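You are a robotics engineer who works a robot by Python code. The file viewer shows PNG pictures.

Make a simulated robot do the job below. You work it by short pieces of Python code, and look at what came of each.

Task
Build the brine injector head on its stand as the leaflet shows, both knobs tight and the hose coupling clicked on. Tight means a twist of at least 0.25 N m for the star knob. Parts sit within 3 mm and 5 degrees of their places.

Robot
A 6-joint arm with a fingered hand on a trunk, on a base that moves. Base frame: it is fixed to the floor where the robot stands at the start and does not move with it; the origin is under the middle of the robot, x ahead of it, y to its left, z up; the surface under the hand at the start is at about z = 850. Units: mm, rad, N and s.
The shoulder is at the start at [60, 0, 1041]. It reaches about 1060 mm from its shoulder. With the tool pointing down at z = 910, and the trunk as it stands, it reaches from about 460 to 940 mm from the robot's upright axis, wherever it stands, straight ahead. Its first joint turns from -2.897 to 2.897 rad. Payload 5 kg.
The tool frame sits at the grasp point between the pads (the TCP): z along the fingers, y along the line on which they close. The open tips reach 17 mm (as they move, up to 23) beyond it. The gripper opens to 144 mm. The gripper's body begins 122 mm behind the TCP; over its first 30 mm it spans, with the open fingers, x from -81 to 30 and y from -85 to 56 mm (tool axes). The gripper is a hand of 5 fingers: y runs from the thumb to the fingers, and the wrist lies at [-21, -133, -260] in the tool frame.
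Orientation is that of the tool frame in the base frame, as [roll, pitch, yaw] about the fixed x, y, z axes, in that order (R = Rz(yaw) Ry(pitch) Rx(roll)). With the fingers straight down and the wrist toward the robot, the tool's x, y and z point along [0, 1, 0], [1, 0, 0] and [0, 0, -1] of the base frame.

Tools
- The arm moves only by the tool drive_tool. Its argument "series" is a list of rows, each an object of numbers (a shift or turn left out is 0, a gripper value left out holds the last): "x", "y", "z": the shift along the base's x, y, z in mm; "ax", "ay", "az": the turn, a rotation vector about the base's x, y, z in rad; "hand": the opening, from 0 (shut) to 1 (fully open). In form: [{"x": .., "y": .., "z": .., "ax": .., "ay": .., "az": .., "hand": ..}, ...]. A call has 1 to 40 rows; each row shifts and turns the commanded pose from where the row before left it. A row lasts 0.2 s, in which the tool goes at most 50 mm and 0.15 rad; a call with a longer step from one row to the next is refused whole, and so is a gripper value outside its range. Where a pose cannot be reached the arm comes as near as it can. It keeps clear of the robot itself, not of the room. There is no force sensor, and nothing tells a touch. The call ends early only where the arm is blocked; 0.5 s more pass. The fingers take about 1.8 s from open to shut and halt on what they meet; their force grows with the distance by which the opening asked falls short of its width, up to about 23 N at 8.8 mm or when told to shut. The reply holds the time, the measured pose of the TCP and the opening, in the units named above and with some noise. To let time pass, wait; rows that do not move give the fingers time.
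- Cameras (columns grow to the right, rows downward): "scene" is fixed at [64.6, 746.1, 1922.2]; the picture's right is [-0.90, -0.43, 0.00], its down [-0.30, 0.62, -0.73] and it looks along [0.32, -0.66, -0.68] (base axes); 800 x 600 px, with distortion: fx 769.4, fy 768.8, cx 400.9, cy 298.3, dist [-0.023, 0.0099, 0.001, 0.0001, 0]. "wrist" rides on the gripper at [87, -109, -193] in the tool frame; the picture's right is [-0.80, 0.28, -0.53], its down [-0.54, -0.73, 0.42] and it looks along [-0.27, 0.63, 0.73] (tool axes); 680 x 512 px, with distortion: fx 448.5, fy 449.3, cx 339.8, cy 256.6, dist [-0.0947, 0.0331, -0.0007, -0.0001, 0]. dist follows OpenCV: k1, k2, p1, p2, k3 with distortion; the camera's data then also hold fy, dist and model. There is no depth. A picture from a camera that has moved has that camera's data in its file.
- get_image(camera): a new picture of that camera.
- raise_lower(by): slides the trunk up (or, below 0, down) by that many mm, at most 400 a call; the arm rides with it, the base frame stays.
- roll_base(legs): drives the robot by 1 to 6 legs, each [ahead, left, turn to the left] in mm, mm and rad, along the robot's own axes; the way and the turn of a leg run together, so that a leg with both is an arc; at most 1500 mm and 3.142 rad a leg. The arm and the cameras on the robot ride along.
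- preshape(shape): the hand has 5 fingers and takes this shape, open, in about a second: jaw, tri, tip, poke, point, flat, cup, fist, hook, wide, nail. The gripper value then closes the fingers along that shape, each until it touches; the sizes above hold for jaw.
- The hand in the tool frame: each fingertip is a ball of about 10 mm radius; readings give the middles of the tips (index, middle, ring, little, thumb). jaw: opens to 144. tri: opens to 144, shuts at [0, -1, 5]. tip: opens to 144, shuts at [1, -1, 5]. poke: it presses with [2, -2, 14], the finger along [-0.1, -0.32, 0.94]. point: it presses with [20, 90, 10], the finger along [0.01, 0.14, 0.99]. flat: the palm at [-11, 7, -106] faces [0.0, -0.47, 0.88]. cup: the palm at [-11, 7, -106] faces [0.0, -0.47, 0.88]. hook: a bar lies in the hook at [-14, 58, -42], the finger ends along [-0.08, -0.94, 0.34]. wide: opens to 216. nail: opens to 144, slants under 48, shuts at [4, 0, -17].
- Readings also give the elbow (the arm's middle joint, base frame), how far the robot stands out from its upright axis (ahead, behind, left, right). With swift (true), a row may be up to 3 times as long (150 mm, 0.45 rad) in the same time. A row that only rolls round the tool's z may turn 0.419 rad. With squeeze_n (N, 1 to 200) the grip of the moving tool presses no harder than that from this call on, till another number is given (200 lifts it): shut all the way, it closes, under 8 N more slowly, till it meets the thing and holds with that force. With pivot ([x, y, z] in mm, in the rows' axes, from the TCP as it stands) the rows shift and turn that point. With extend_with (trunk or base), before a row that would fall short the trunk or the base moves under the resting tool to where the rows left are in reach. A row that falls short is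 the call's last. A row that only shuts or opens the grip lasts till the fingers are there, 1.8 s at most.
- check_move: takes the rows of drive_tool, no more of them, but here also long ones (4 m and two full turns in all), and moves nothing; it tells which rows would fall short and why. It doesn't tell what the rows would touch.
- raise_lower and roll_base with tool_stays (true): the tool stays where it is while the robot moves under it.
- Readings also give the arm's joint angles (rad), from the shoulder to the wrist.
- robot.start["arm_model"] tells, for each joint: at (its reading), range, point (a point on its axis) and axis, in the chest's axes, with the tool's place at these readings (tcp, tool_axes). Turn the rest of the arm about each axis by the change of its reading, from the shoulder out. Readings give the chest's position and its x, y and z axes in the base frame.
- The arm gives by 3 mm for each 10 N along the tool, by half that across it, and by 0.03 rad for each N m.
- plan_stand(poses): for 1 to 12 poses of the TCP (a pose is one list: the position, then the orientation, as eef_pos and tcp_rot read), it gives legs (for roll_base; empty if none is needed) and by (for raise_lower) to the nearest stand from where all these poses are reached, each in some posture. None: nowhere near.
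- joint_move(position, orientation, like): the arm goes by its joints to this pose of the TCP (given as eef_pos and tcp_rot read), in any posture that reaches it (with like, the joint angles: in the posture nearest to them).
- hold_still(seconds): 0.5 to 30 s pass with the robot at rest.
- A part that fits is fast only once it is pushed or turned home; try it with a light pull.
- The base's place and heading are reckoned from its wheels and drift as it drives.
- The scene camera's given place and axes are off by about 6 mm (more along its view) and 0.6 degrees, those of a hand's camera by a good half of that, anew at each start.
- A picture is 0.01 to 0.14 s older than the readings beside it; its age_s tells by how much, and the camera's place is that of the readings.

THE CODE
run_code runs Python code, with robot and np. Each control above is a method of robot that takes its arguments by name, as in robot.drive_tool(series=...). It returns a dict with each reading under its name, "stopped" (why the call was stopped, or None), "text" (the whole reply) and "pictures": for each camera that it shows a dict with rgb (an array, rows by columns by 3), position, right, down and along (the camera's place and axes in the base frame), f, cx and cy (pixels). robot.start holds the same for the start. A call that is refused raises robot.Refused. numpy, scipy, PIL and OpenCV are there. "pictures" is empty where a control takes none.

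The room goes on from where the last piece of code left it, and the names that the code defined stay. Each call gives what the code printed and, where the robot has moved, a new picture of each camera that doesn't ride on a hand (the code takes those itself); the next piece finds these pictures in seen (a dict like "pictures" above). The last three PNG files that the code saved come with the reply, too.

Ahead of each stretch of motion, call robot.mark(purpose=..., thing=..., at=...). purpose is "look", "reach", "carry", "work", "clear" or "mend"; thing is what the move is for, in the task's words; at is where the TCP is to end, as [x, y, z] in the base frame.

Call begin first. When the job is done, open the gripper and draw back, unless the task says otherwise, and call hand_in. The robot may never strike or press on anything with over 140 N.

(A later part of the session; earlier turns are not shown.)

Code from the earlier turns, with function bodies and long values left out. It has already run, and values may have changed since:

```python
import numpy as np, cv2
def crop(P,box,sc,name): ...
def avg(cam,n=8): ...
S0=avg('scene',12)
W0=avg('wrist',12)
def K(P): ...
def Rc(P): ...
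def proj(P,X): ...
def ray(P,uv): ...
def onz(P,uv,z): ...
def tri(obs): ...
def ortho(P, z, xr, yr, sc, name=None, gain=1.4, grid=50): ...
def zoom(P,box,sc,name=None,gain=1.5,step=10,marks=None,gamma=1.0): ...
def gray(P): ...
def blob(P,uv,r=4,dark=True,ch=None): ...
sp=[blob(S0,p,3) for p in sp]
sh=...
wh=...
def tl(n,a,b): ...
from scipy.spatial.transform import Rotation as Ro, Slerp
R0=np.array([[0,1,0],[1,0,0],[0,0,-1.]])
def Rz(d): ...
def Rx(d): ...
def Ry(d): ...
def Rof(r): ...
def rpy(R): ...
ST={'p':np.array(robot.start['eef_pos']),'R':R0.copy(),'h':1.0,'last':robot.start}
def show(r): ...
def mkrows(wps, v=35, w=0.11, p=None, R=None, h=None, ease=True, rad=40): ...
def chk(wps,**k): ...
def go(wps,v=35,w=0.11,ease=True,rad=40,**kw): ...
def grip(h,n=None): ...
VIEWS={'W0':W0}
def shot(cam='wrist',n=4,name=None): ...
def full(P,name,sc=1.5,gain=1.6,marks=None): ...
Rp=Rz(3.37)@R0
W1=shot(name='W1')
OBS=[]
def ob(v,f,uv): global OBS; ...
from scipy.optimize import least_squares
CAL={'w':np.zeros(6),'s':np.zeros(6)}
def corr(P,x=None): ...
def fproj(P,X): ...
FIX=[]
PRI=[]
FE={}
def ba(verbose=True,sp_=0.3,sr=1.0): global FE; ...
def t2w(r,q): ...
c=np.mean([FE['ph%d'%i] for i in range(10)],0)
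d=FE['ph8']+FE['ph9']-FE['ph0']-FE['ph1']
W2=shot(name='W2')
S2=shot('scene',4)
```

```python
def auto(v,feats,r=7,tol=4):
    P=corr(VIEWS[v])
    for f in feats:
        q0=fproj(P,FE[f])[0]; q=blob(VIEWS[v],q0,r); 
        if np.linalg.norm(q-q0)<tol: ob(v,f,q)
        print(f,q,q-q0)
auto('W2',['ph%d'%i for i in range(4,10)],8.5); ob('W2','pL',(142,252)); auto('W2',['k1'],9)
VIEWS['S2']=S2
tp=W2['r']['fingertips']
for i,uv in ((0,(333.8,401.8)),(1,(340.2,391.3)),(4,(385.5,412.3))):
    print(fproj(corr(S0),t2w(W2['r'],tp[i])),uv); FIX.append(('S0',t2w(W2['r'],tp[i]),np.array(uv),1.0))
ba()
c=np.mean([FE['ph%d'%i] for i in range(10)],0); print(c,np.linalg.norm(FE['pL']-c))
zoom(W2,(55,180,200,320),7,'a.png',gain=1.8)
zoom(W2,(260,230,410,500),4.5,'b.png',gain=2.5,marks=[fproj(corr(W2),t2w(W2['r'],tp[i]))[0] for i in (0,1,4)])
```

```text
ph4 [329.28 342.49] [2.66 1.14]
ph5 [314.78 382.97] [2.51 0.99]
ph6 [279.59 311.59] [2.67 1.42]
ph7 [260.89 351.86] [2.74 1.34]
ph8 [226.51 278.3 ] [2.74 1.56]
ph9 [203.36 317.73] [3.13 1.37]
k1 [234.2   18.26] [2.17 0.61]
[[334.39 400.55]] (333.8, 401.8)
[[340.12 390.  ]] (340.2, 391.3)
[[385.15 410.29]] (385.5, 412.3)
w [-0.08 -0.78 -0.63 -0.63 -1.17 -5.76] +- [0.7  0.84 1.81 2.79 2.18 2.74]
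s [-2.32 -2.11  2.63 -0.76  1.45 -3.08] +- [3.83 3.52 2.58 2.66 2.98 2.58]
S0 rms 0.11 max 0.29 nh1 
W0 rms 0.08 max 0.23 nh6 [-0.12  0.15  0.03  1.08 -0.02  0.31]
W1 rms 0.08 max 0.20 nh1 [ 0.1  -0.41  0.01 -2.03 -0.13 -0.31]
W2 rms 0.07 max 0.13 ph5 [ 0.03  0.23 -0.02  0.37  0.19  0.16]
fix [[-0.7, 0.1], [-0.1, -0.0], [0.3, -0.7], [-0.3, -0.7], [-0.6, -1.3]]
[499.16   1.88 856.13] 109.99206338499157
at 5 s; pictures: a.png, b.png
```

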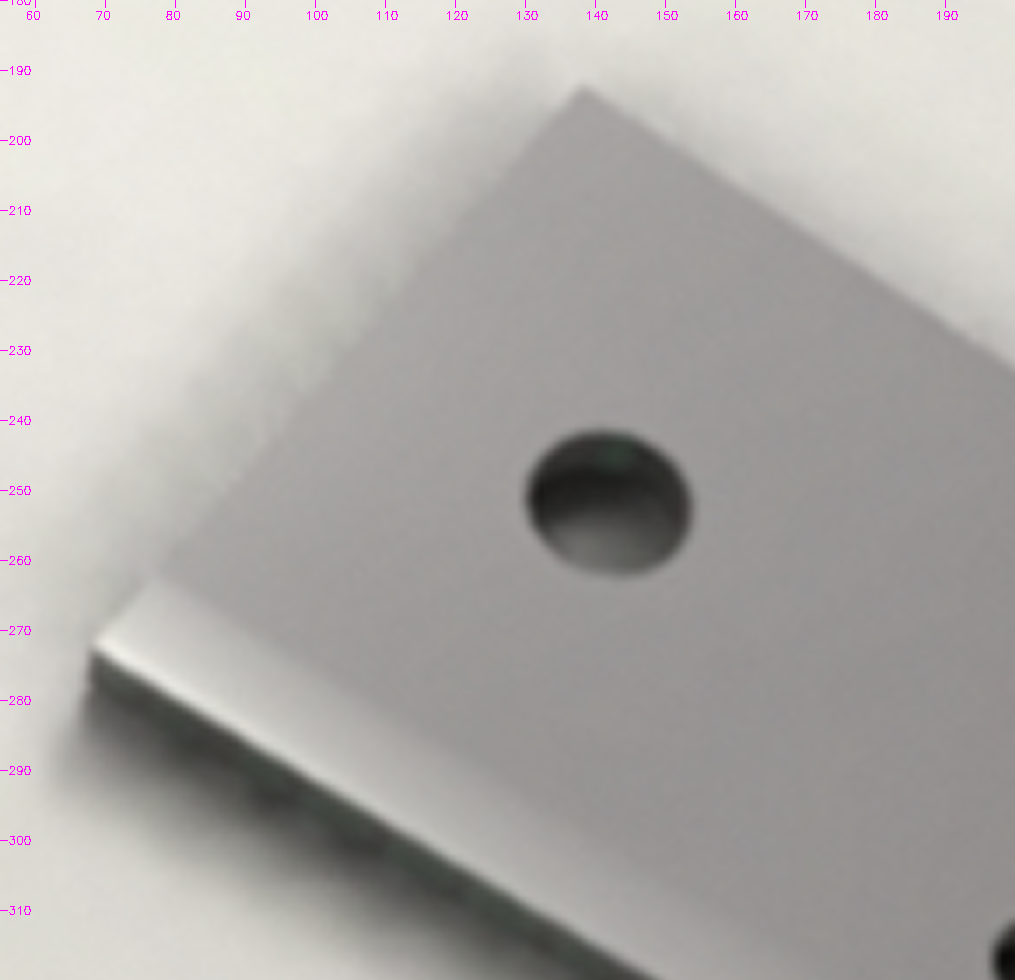

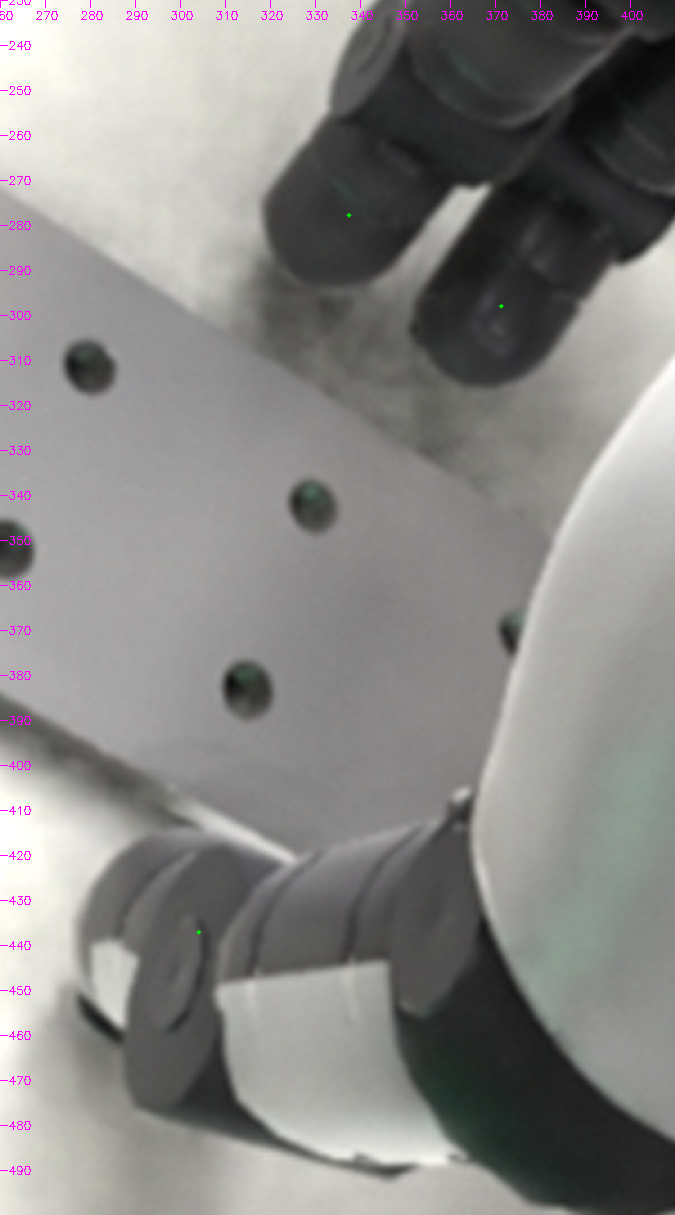

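```python
Wc=corr(W2); X=onz(Wc,(68.5,271.8),856.1)[0]
for t in (4,5,6): print(t,fproj(Wc,X-[0,0,t]))
print(onz(Wc,[(68.5,271.8),(138.4,192.3),(130,251),(153.8,253),(141,241.3),(143,262.3)],856.1))
r=go([([498.3,1.3,864.5],Rp)],v=4)
W3=shot(name='W3'); auto('W3',['ph%d'%i for i in range(4,10)],8.5)
zoom(W3,(260,230,410,500),4,'b.png',gain=2.5)
```

```text
4 [[ 67.83 275.29]]
5 [[ 67.66 276.15]]
6 [[ 67.5 277. ]]
[[463.84 129.59 856.1 ]
 [519.22 132.58 856.1 ]
 [489.3  115.83 856.1 ]
 [495.78 106.7  856.1 ]
 [496.99 115.03 856.1 ]
 [488.32 107.73 856.1 ]]
t 6.2 pos [498.1   1.7 866.2] err [-0.2  0.4  1.7] rot err mrad [ 2.1 -2.5  0.4] w 70.3 stop None
  tips [[11.9, 44.9, 6.2], [-12.5, 45.3, 4.7], [-35.8, -10.3, -77.7], [-51.1, -11.4, -88.1], [0.9, -46.2, 4.5]] q [0.091, -0.12, 0.0, 2.499, 0.604, 0.175, -0.803]
ph4 [332.39 336.24] [ 1.08 -3.76]
ph5 [318.11 376.93] [ 1.25 -4.07]
ph6 [282.21 304.76] [ 1.28 -3.8 ]
ph7 [263.45 345.16] [ 1.34 -4.09]
ph8 [228.26 270.68] [ 1.17 -4.05]
ph9 [204.89 310.32] [ 1.3  -4.22]
at 6 s; pictures: scene, b.png
```

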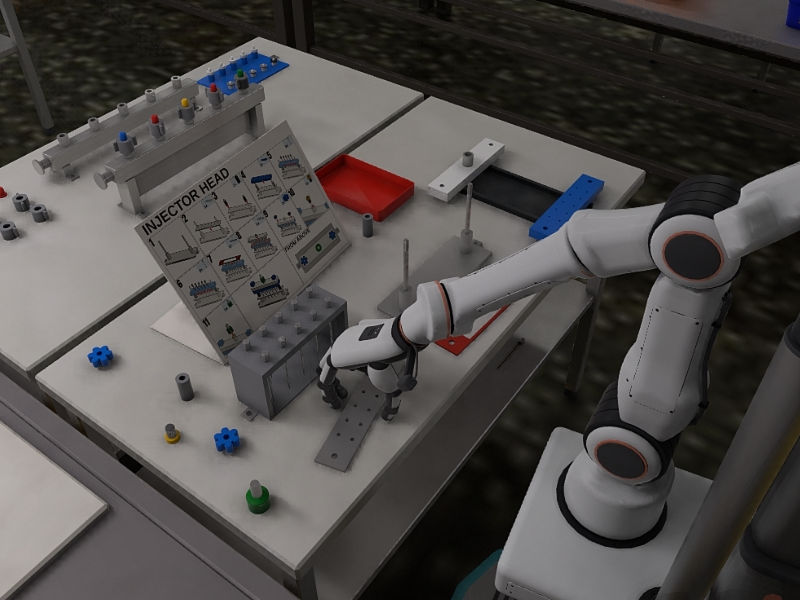

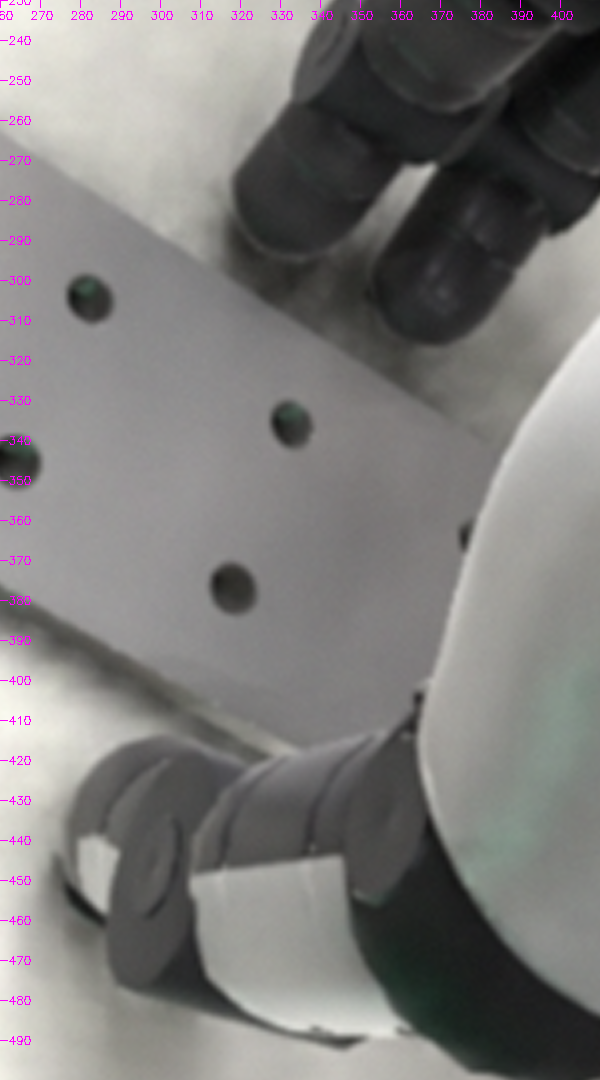

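```python
def pnp(P,pts,uvs):
    # corrected camera -> residual shift
    Q=corr(P); return (np.array(uvs)-fproj(Q,np.array(pts))).mean(0)
fl=['ph%d'%i for i in range(4,10)]
for k in range(6):
    r=robot.hold_still(seconds=0.5); ST['last']=r
    P=shot(n=1); Q=corr(P); uv=np.array([blob(P,fproj(Q,FE[f])[0],8.5) for f in fl])
    print(r['eef_pos'],r['tcp_rot'],r['joint angles'],P['position'],Ro.from_matrix(Rc(P).T@Rc(W3)).as_rotvec()*1000,uv.mean(0),pnp(P,[FE[f] for f in fl],uv),r['fingertips'][0],r['fingertips'][4])
```

```text
[498.1, 1.7, 866.2] [3.139, -0.002, 1.63] [0.091, -0.12, 0.0, 2.499, 0.604, 0.175, -0.803] [ 385.    82.9 1060.2] [ 0.33 -0.04 -0.46] [271.52 323.99] [ 1.4  -4.06] [11.9, 44.9, 6.2] [-0.3, -46.3, 4.3]
[498.3, 1.7, 866.6] [3.137, 0.0, 1.63] [0.091, -0.122, 0.0, 2.501, 0.604, 0.171, -0.801] [ 383.8   82.7 1059.3] [-0.18 -0.67 -2.92] [271.1  324.41] [ 0.27 -0.76] [11.9, 44.9, 6.2] [-0.4, -47.7, 4.2]
[498.3, 1.3, 866.3] [3.139, 0.0, 1.628] [0.091, -0.12, 0.0, 2.498, 0.593, 0.175, -0.792] [ 384.8   82.6 1059.6] [ 0.13  2.07 -3.6 ] [270.57 323.96] [ 0.24 -1.7 ] [11.9, 44.9, 6.2] [-0.4, -47.7, 4.2]
[498.3, 1.2, 866.3] [3.141, 0.0, 1.628] [0.091, -0.12, 0.0, 2.498, 0.593, 0.175, -0.792] [ 385.    82.5 1059.6] [ 0.79  2.58 -4.22] [270.51 323.92] [ 0.22 -1.76] [11.9, 44.9, 6.2] [-0.4, -47.7, 4.2]
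[498.1, 1.2, 866.3] [3.141, -0.002, 1.628] [0.093, -0.12, 0.0, 2.498, 0.59, 0.175, -0.789] [ 384.9   82.5 1059.7] [ 1.25  3.13 -4.78] [270.64 323.65] [ 0.11 -1.7 ] [11.9, 44.9, 6.2] [-1.4, -46.9, 3.6]
[499.4, -0.2, 867.3] [3.138, 0.003, 1.629] [0.091, -0.12, 0.0, 2.499, 0.595, 0.171, -0.792] [ 384.8   82.3 1059.3] [-1.06  0.34 -4.71] [269.44 323.66] [ 0.36 -1.71] [12.2, 46.0, 6.0] [-1.4, -46.9, 3.6]
at 9 s; pictures: scene
```

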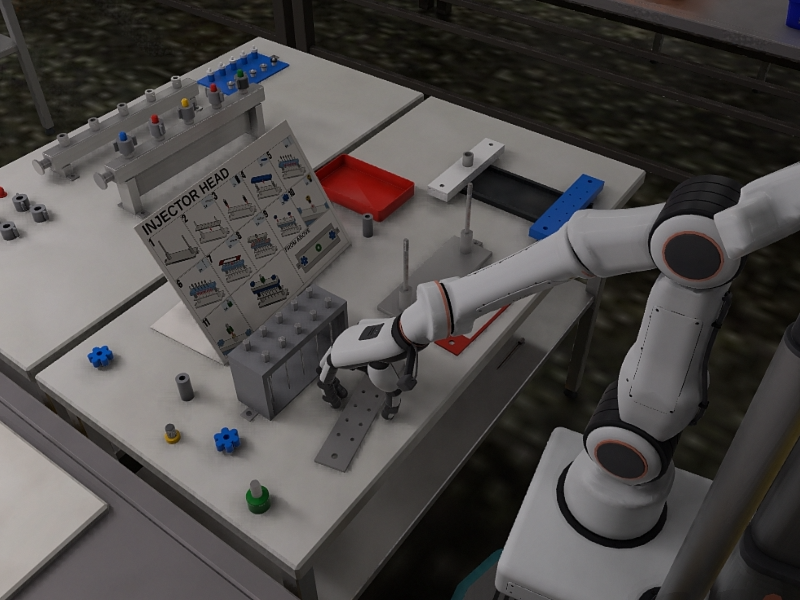

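```python
robot.mark(purpose='carry',thing='guide plate',at=[519,-368,921])
r=grip(0.0)
W4=shot(name='W4',n=2); zoom(W4,(40,170,440,510),2.5,'a.png',gain=1.8)
r=go([(ST['p']+[0,0,24],)],v=8,ease=False)
W5=shot(name='W5',n=2); zoom(W5,(40,170,440,510),2.5,'b.png',gain=1.8)
S_=shot('scene',3); zoom(S_,(290,320,430,480),6,'c.png',gain=1.8)
```

```text
t 10.0 pos [498.5   1.3 867. ] err [0.2 0.  2.5] rot err mrad [-3.   0.4 -0.6] w 61.3 stop None
  tips [[12.4, 37.8, 5.8], [-12.4, 38.3, 6.3], [-35.8, -10.3, -77.7], [-51.1, -11.4, -88.1], [0.3, -45.4, 3.9]] q [0.093, -0.12, 0.0, 2.498, 0.581, 0.176, -0.787]
t 11.1 pos [498.8   2.2 887.8] err [ 0.5  0.9 -0.7] rot err mrad [-1.9 -1.7  0.4] w 39.3 stop None
  tips [[12.4, 29.5, 6.2], [-13.9, 27.9, 6.4], [-35.8, -10.3, -77.7], [-52.0, -10.8, -88.2], [-0.2, -33.0, 5.6]] q [0.087, -0.173, 0.0, 2.484, 0.377, 0.237, -0.606]
at 12 s; pictures: scene, a.png, b.png, c.png
```

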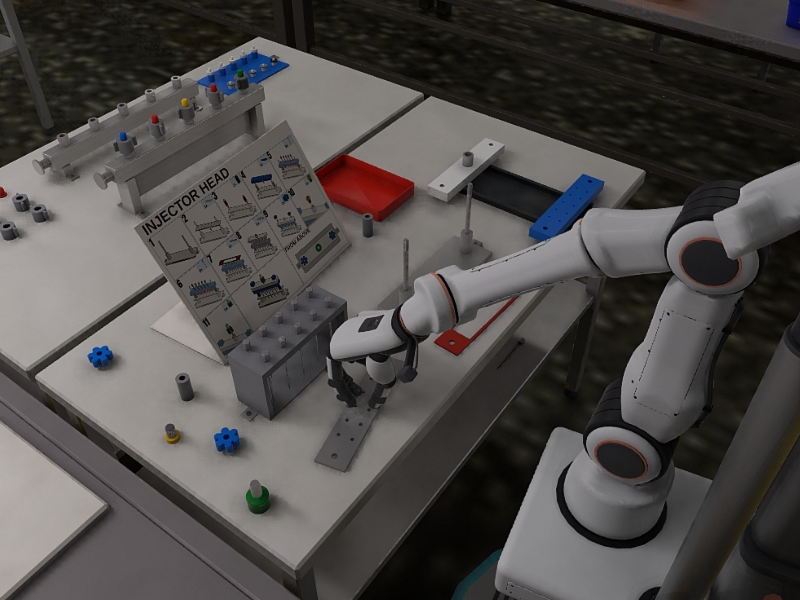

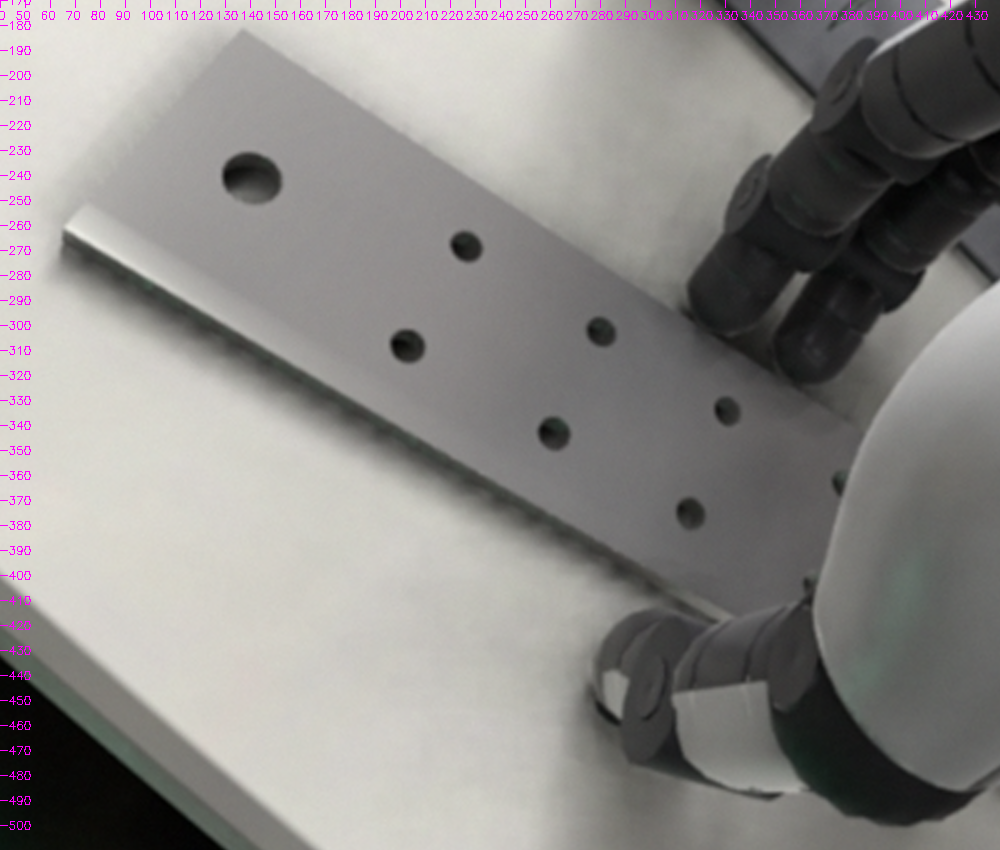

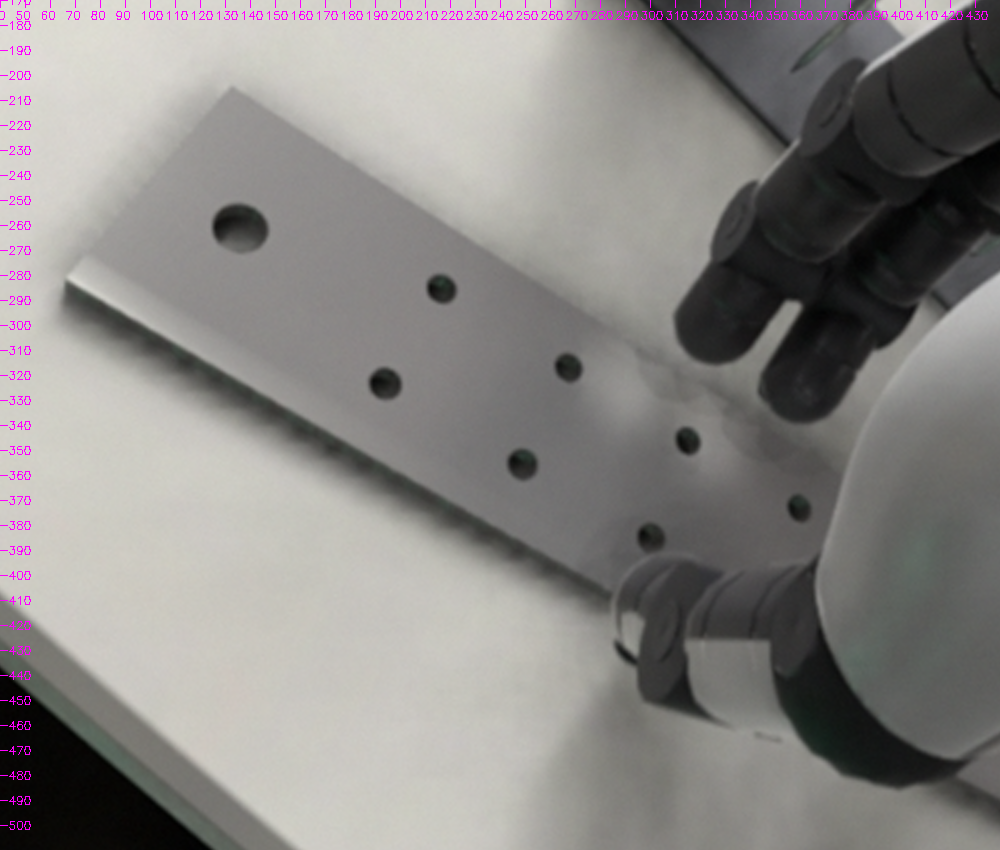

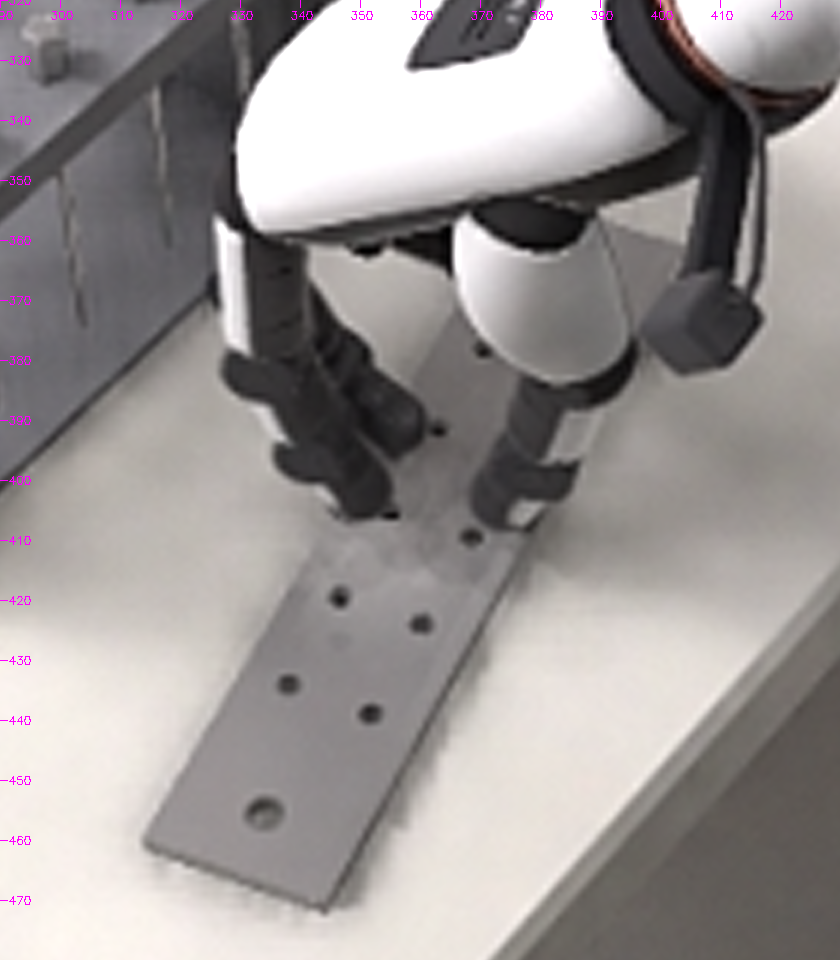

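```python
robot.mark(purpose='mend',thing='guide plate',at=[499.5,1.5,867])
Rg=Rz(3.3)@Ry(1.5)@R0
r=robot.drive_tool(series=[dict(hand=0.45)]); ST['h']=0.45; show(r)
r=go([([499.8,1.5,867.2],Rg)],v=10)
r=grip(0.0)
r=robot.hold_still(seconds=0.6); show(r)
W4=shot(name='W4',n=2); zoom(W4,(200,230,440,510),3.5,'a.png',gain=2.0)
```

```text
t 17.0 pos [498.8   2.2 887.6] err [ 0.5  0.9 -0.9] rot err mrad [-1.9 -1.7 -2.6] w 60.8 stop None
  tips [[13.1, 41.8, 5.5], [-13.0, 42.6, 6.6], [-35.8, -10.3, -77.7], [-52.0, -10.8, -88.2], [-0.3, -42.6, 4.5]] q [0.087, -0.173, 0.0, 2.484, 0.379, 0.237, -0.606]
t 18.3 pos [501.1   1.7 867.6] err [1.3 0.2 0.4] rot err mrad [-2.   0.3  0.6] w 60.8 stop None
  tips [[11.6, 41.1, 6.8], [-13.0, 42.6, 6.6], [-35.8, -10.3, -77.7], [-52.0, -10.8, -88.2], [-0.3, -42.6, 4.5]] q [0.086, -0.108, 0.0, 2.47, 0.414, 0.211, -0.632]
t 19.6 pos [502.2   2.5 869.7] err [2.4 1.  2.5] rot err mrad [-3.   0.2  0.6] w 41.5 stop None
  tips [[11.0, 31.2, 6.9], [-13.4, 30.6, 5.6], [-34.7, -9.9, -81.8], [-51.0, -11.9, -90.9], [-0.5, -27.8, 4.1]] q [0.086, -0.106, 0.0, 2.466, 0.403, 0.213, -0.621]
t 20.2 pos [502.    2.6 869.7] err [2.2 1.1 2.5] rot err mrad [-4.9 -1.9 -1.4] w 41.1 stop None
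  tips [[11.0, 31.2, 6.9], [-13.4, 30.6, 5.6], [-34.8, -10.1, -83.1], [-51.1, -11.4, -90.6], [0.3, -27.6, 3.9]] q [0.086, -0.108, 0.0, 2.468, 0.401, 0.211, -0.62]
at 20 s; pictures: scene, a.png
```

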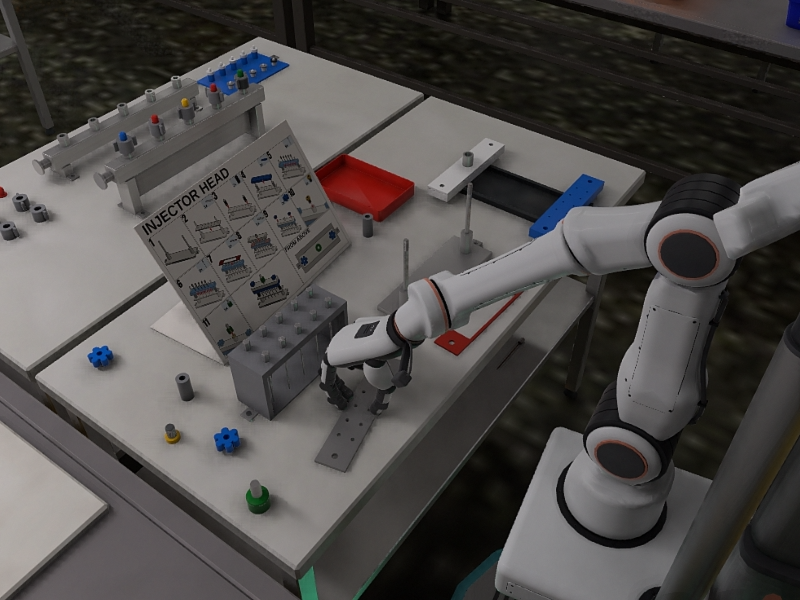

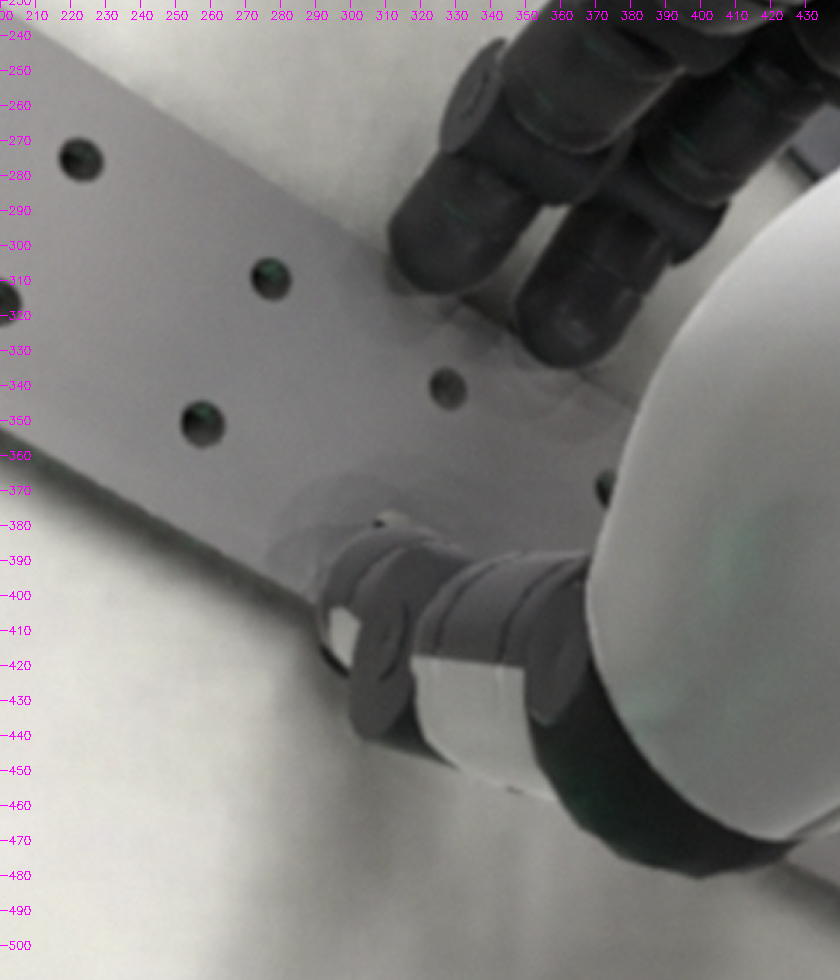

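```python
r=go([(ST['p']+[0,0,10],)],v=4,ease=False)
W5=shot(name='W5',n=2); zoom(W5,(40,170,440,510),2.5,'b.png',gain=1.8)
S_=shot('scene',3); zoom(S_,(290,340,430,480),6,'c.png',gain=1.8)
```

```text
t 21.2 pos [499.5   2.5 876.9] err [-0.3  1.  -0.3] rot err mrad [-2.2  3.3 -1.4] w 35.7 stop None
  tips [[11.6, 23.9, 3.4], [-12.8, 25.9, 4.0], [-34.9, -9.1, -85.4], [-50.8, -10.4, -93.7], [0.9, -21.4, 2.2]] q [0.084, -0.129, 0.0, 2.464, 0.33, 0.243, -0.56]
at 22 s; pictures: scene, b.png, c.png
```

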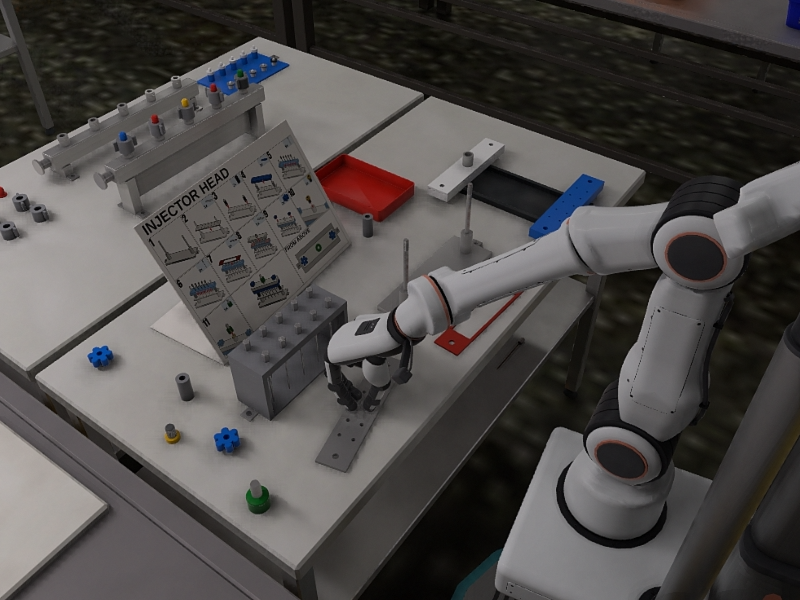

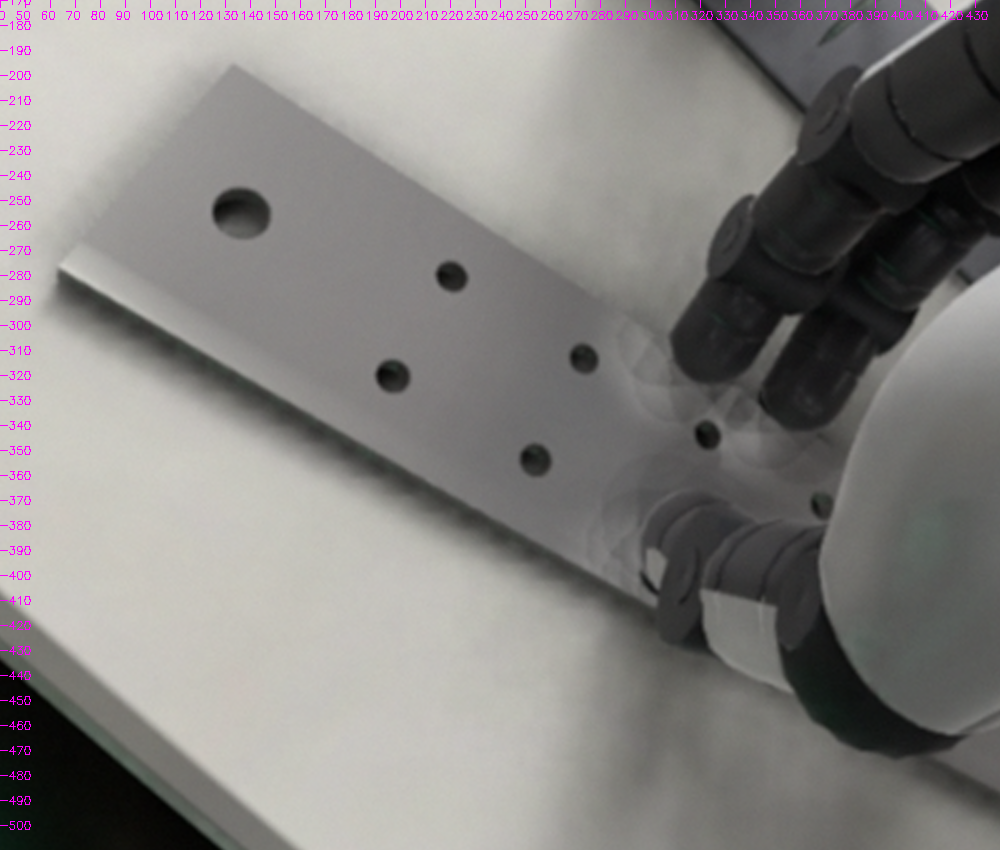

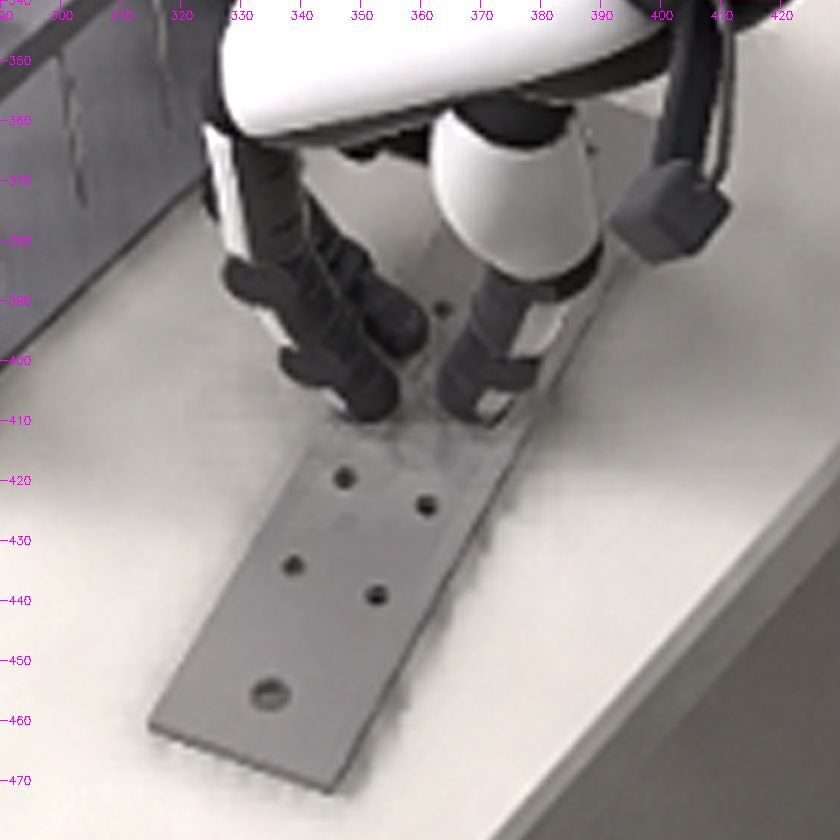

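```python
r=robot.preshape(shape='nail'); ST['h']=1.0; show(r)
r=grip(0.43)
W5=shot(name='W5',n=3); zoom(W5,(230,220,440,510),3.5,'b.png',gain=2.2)
S_=shot('scene',4); zoom(S_,(305,340,415,440),9,'c.png',gain=2.0)
```

```text
t 23.0 pos [499.4   2.4 876.8] err [-0.4  0.9 -0.4] rot err mrad [-2.2  3.3 -1.4] w 132.5 stop None
  tips [[2.3, 78.7, 5.0], [-11.8, -6.1, -65.2], [-36.1, -10.4, -78.6], [-52.6, -11.7, -87.9], [0.9, -79.3, 3.7]] q [0.084, -0.129, 0.0, 2.464, 0.328, 0.243, -0.56]
t 25.3 pos [499.5   2.4 876.9] err [-0.3  0.9 -0.3] rot err mrad [-2.2  3.3 -1.4] w 62.2 stop None
  tips [[-1.3, 40.7, -3.5], [-12.6, -4.8, -65.7], [-35.3, -9.1, -78.0], [-50.7, -12.2, -88.0], [-0.5, -41.8, -3.9]] q [0.084, -0.129, 0.0, 2.463, 0.33, 0.244, -0.56]
at 25 s; pictures: scene, b.png, c.png
```

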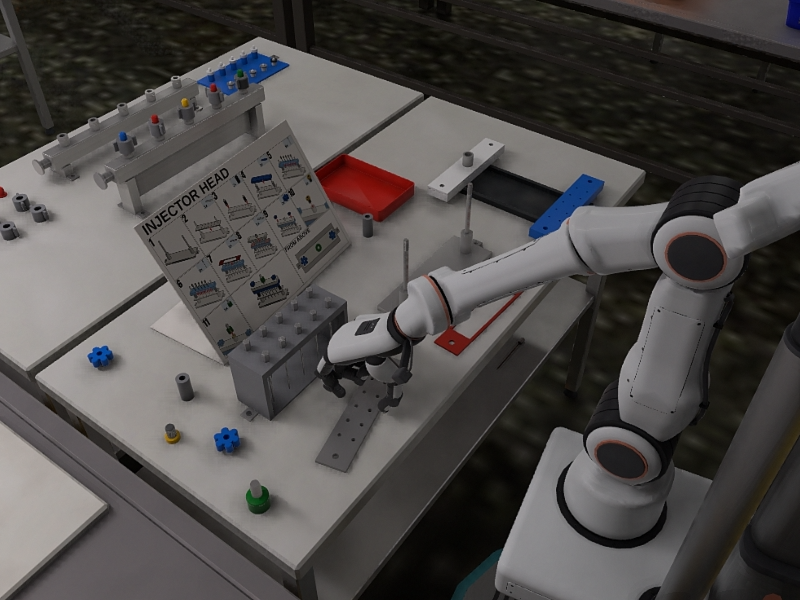

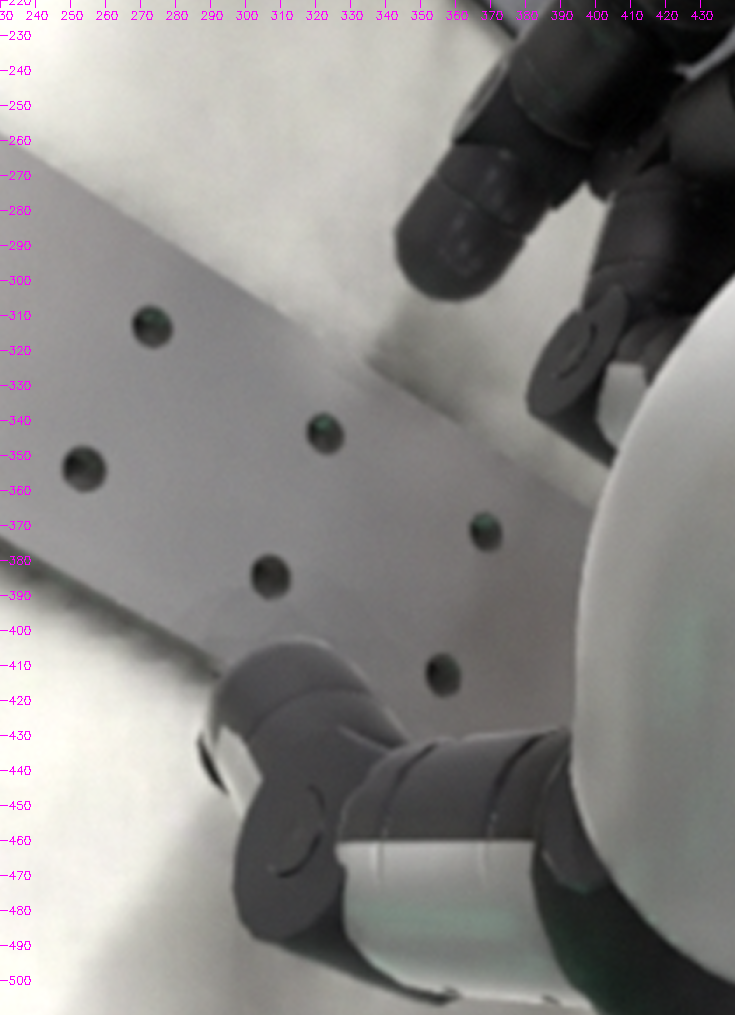

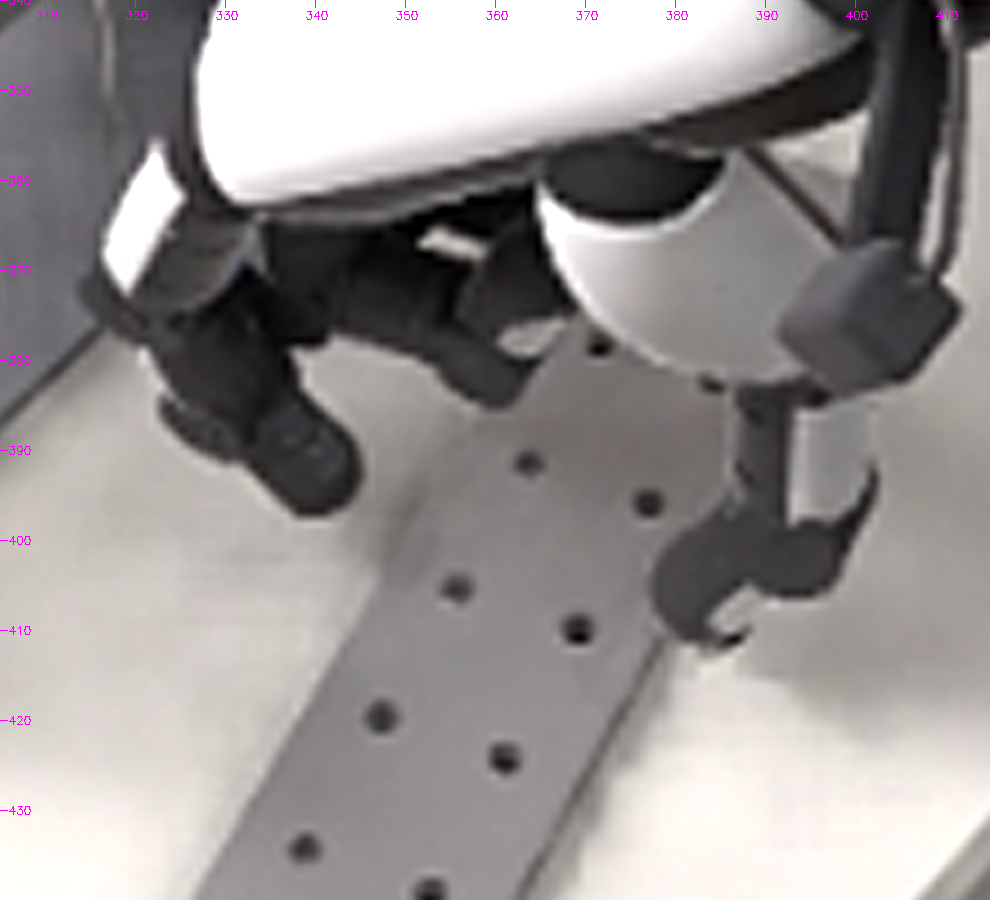

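```python
PL=np.array([[sx*13.,sy*34.,0] for sy in(-2,-1,0,1,2) for sx in (1,-1)])  # plate-frame needle holes, ph0..ph9
def fitpose(views,model,p0,R0_,mode='full',prior=None):
    # views: list of (Pcorrected, idx list, uv list, sigma)
    def un(x):
        if mode=='flat': return p0+np.r_[x[:2],0],Rz(x[2])@R0_
        if mode=='flatz': return p0+x[:3],Rz(x[3])@R0_
        return p0+x[:3],Ro.from_rotvec(np.radians(x[3:])).as_matrix()@R0_
    def res(x):
        p,R=un(x); o=[((fproj(P,p+model[list(i)]@R.T)-np.array(uv))/sg).ravel() for P,i,uv,sg in views]
        if prior is not None: o.append(x/np.array(prior))
        return np.concatenate(o)
    s=least_squares(res,np.zeros({'flat':3,'flatz':4,'full':6}[mode])); p,R=un(s.x)
    print('fit',p,'ypr(deg) about z,y,x',Ro.from_matrix(R).as_euler('ZYX',degrees=True),'rms',np.sqrt((s.fun**2).mean()).round(2),'sd',np.sqrt(np.diag(np.linalg.inv(s.jac.T@s.jac))))
    return p,R
def meas(P,model,p,R,idx,r):
    Q=corr(P); return (Q,idx,[blob(P,fproj(Q,p+R@model[i])[0],r) for i in idx],0.2)
pp,pR=fitpose([meas(W5,PL,np.array([498,1.9,856.1]),Rz(3.3),range(2,10),8.5)],PL,np.array([498,1.9,856.1]),Rz(3.3),'flatz')
r=go([([pp[0]+0.3,pp[1]+0.0,866],Rp,0.38)],v=6)
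r=robot.hold_still(seconds=0.5); show(r)
W6=shot(name='W6',n=3); zoom(W6,(230,220,440,510),3.5,'b.png',gain=2.2)
S_=shot('scene',4); zoom(S_,(305,350,415,440),9,'c.png',gain=2.0)
```

```text
fit [498.08   3.42 855.53] ypr(deg) about z,y,x [3.28 0.   0.  ] rms 0.71 sd [0.11 0.07 0.22 0.06]
t 26.6 pos [498.6   2.9 866.5] err [ 0.22 -0.52  0.5 ] rot err mrad [-0.1  1.6 -0.6] w 56.8 stop None
  tips [[1.0, 36.5, -9.1], [-13.1, -4.8, -68.5], [-35.4, -9.6, -79.1], [-52.0, -11.4, -87.8], [-0.2, -37.9, -8.8]] q [0.082, -0.117, 0.0, 2.499, 0.565, 0.169, -0.761]
t 27.1 pos [498.7   3.  866.7] err [ 0.32 -0.42  0.7 ] rot err mrad [-0.1  1.6 -0.6] w 54.8 stop None
  tips [[1.1, 38.4, -10.2], [-12.7, -5.2, -66.9], [-34.7, -9.3, -78.6], [-51.7, -11.1, -86.9], [1.8, -37.8, -11.0]] q [0.082, -0.117, 0.0, 2.499, 0.567, 0.169, -0.761]
at 27 s; pictures: scene, b.png, c.png
```

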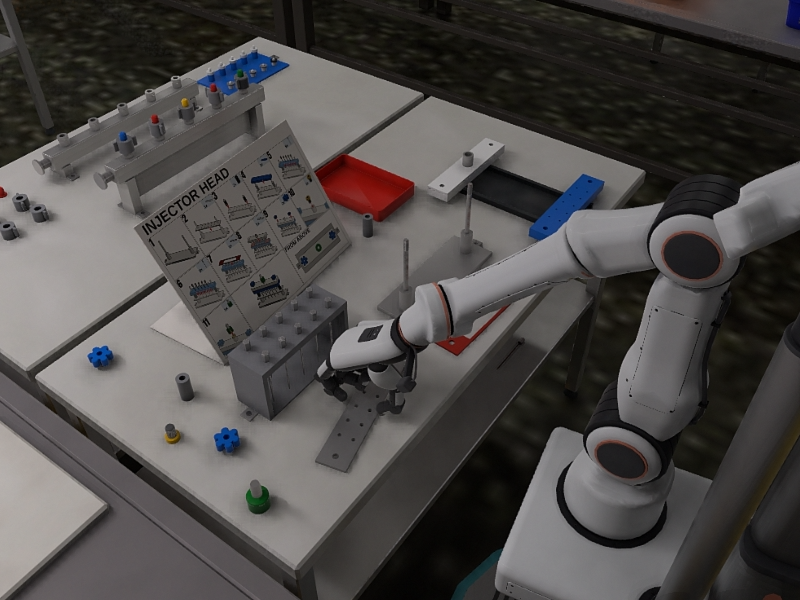

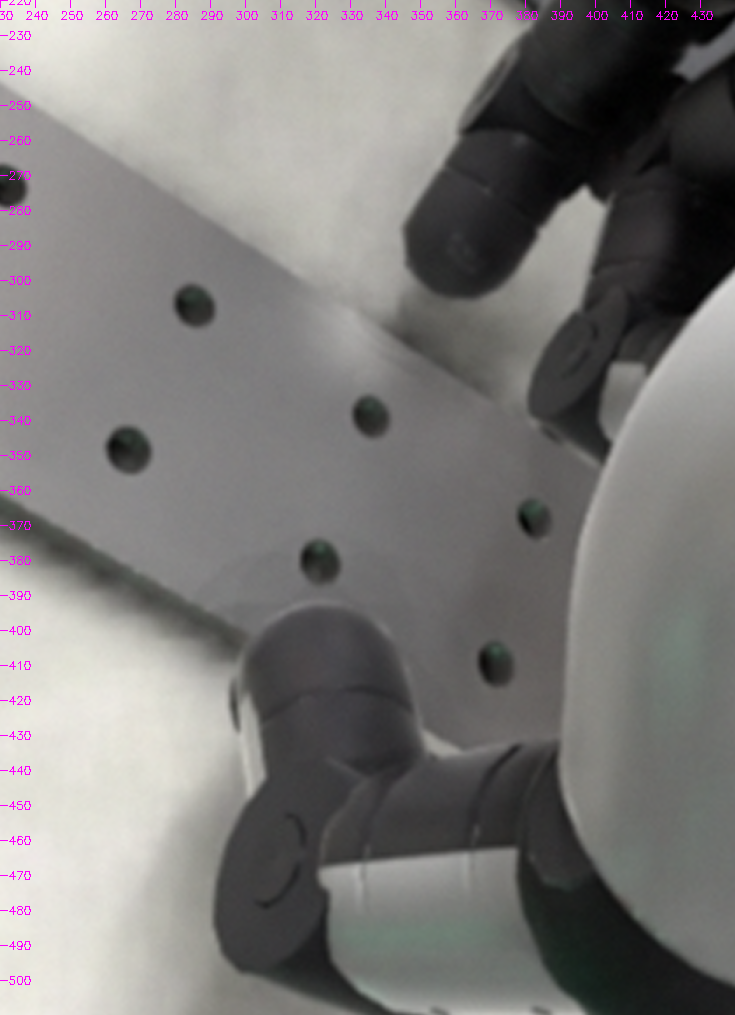

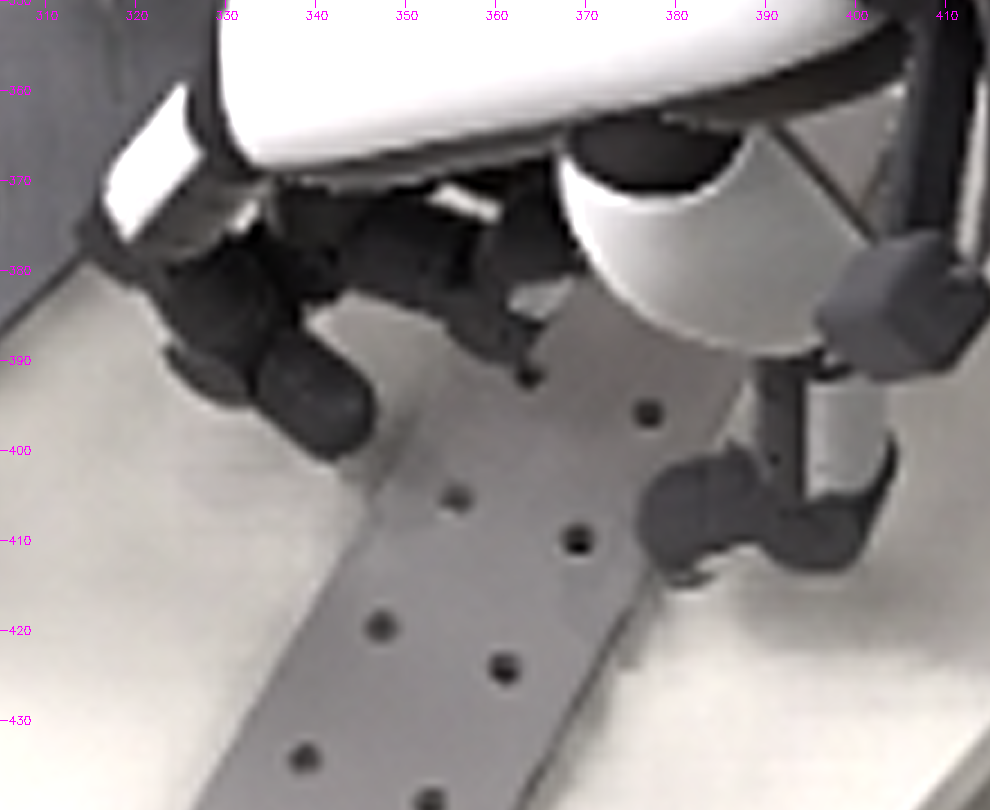

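```python
r=go([([pp[0]-0.1,pp[1]-0.3,851.0],Rp)],v=6)
r=robot.hold_still(seconds=0.5); show(r)
W6=shot(name='W6',n=3); zoom(W6,(230,220,440,510),3.5,'b.png',gain=2.2)
S_=shot('scene',4); zoom(S_,(305,350,415,440),9,'c.png',gain=2.0)
fitpose([meas(W6,PL,pp,pR,range(2,10),8.5)],PL,pp,pR,'flatz');
```

```text
t 28.2 pos [498.2   3.7 852. ] err [0.22 0.58 1.  ] rot err mrad [-0.1  1.6 -0.6] w 55.0 stop None
  tips [[1.1, 38.4, -10.2], [-12.7, -5.2, -66.9], [-34.7, -9.3, -78.6], [-51.7, -11.1, -86.9], [1.2, -38.6, -10.9]] q [0.084, -0.086, 0.0, 2.512, 0.808, 0.131, -0.986]
t 28.7 pos [498.1   3.7 852. ] err [0.12 0.58 1.  ] rot err mrad [-0.1  1.6 -0.6] w 55.0 stop None
  tips [[1.1, 38.4, -10.2], [-12.7, -5.2, -66.9], [-34.7, -9.3, -78.6], [-51.7, -11.1, -86.9], [0.8, -40.1, -12.8]] q [0.084, -0.086, 0.0, 2.512, 0.805, 0.131, -0.983]
fit [499.92   2.22 856.55] ypr(deg) about z,y,x [3.34 0.   0.  ] rms 2.16 sd [0.11 0.07 0.18 0.06]
at 29 s; pictures: scene, b.png, c.png
```

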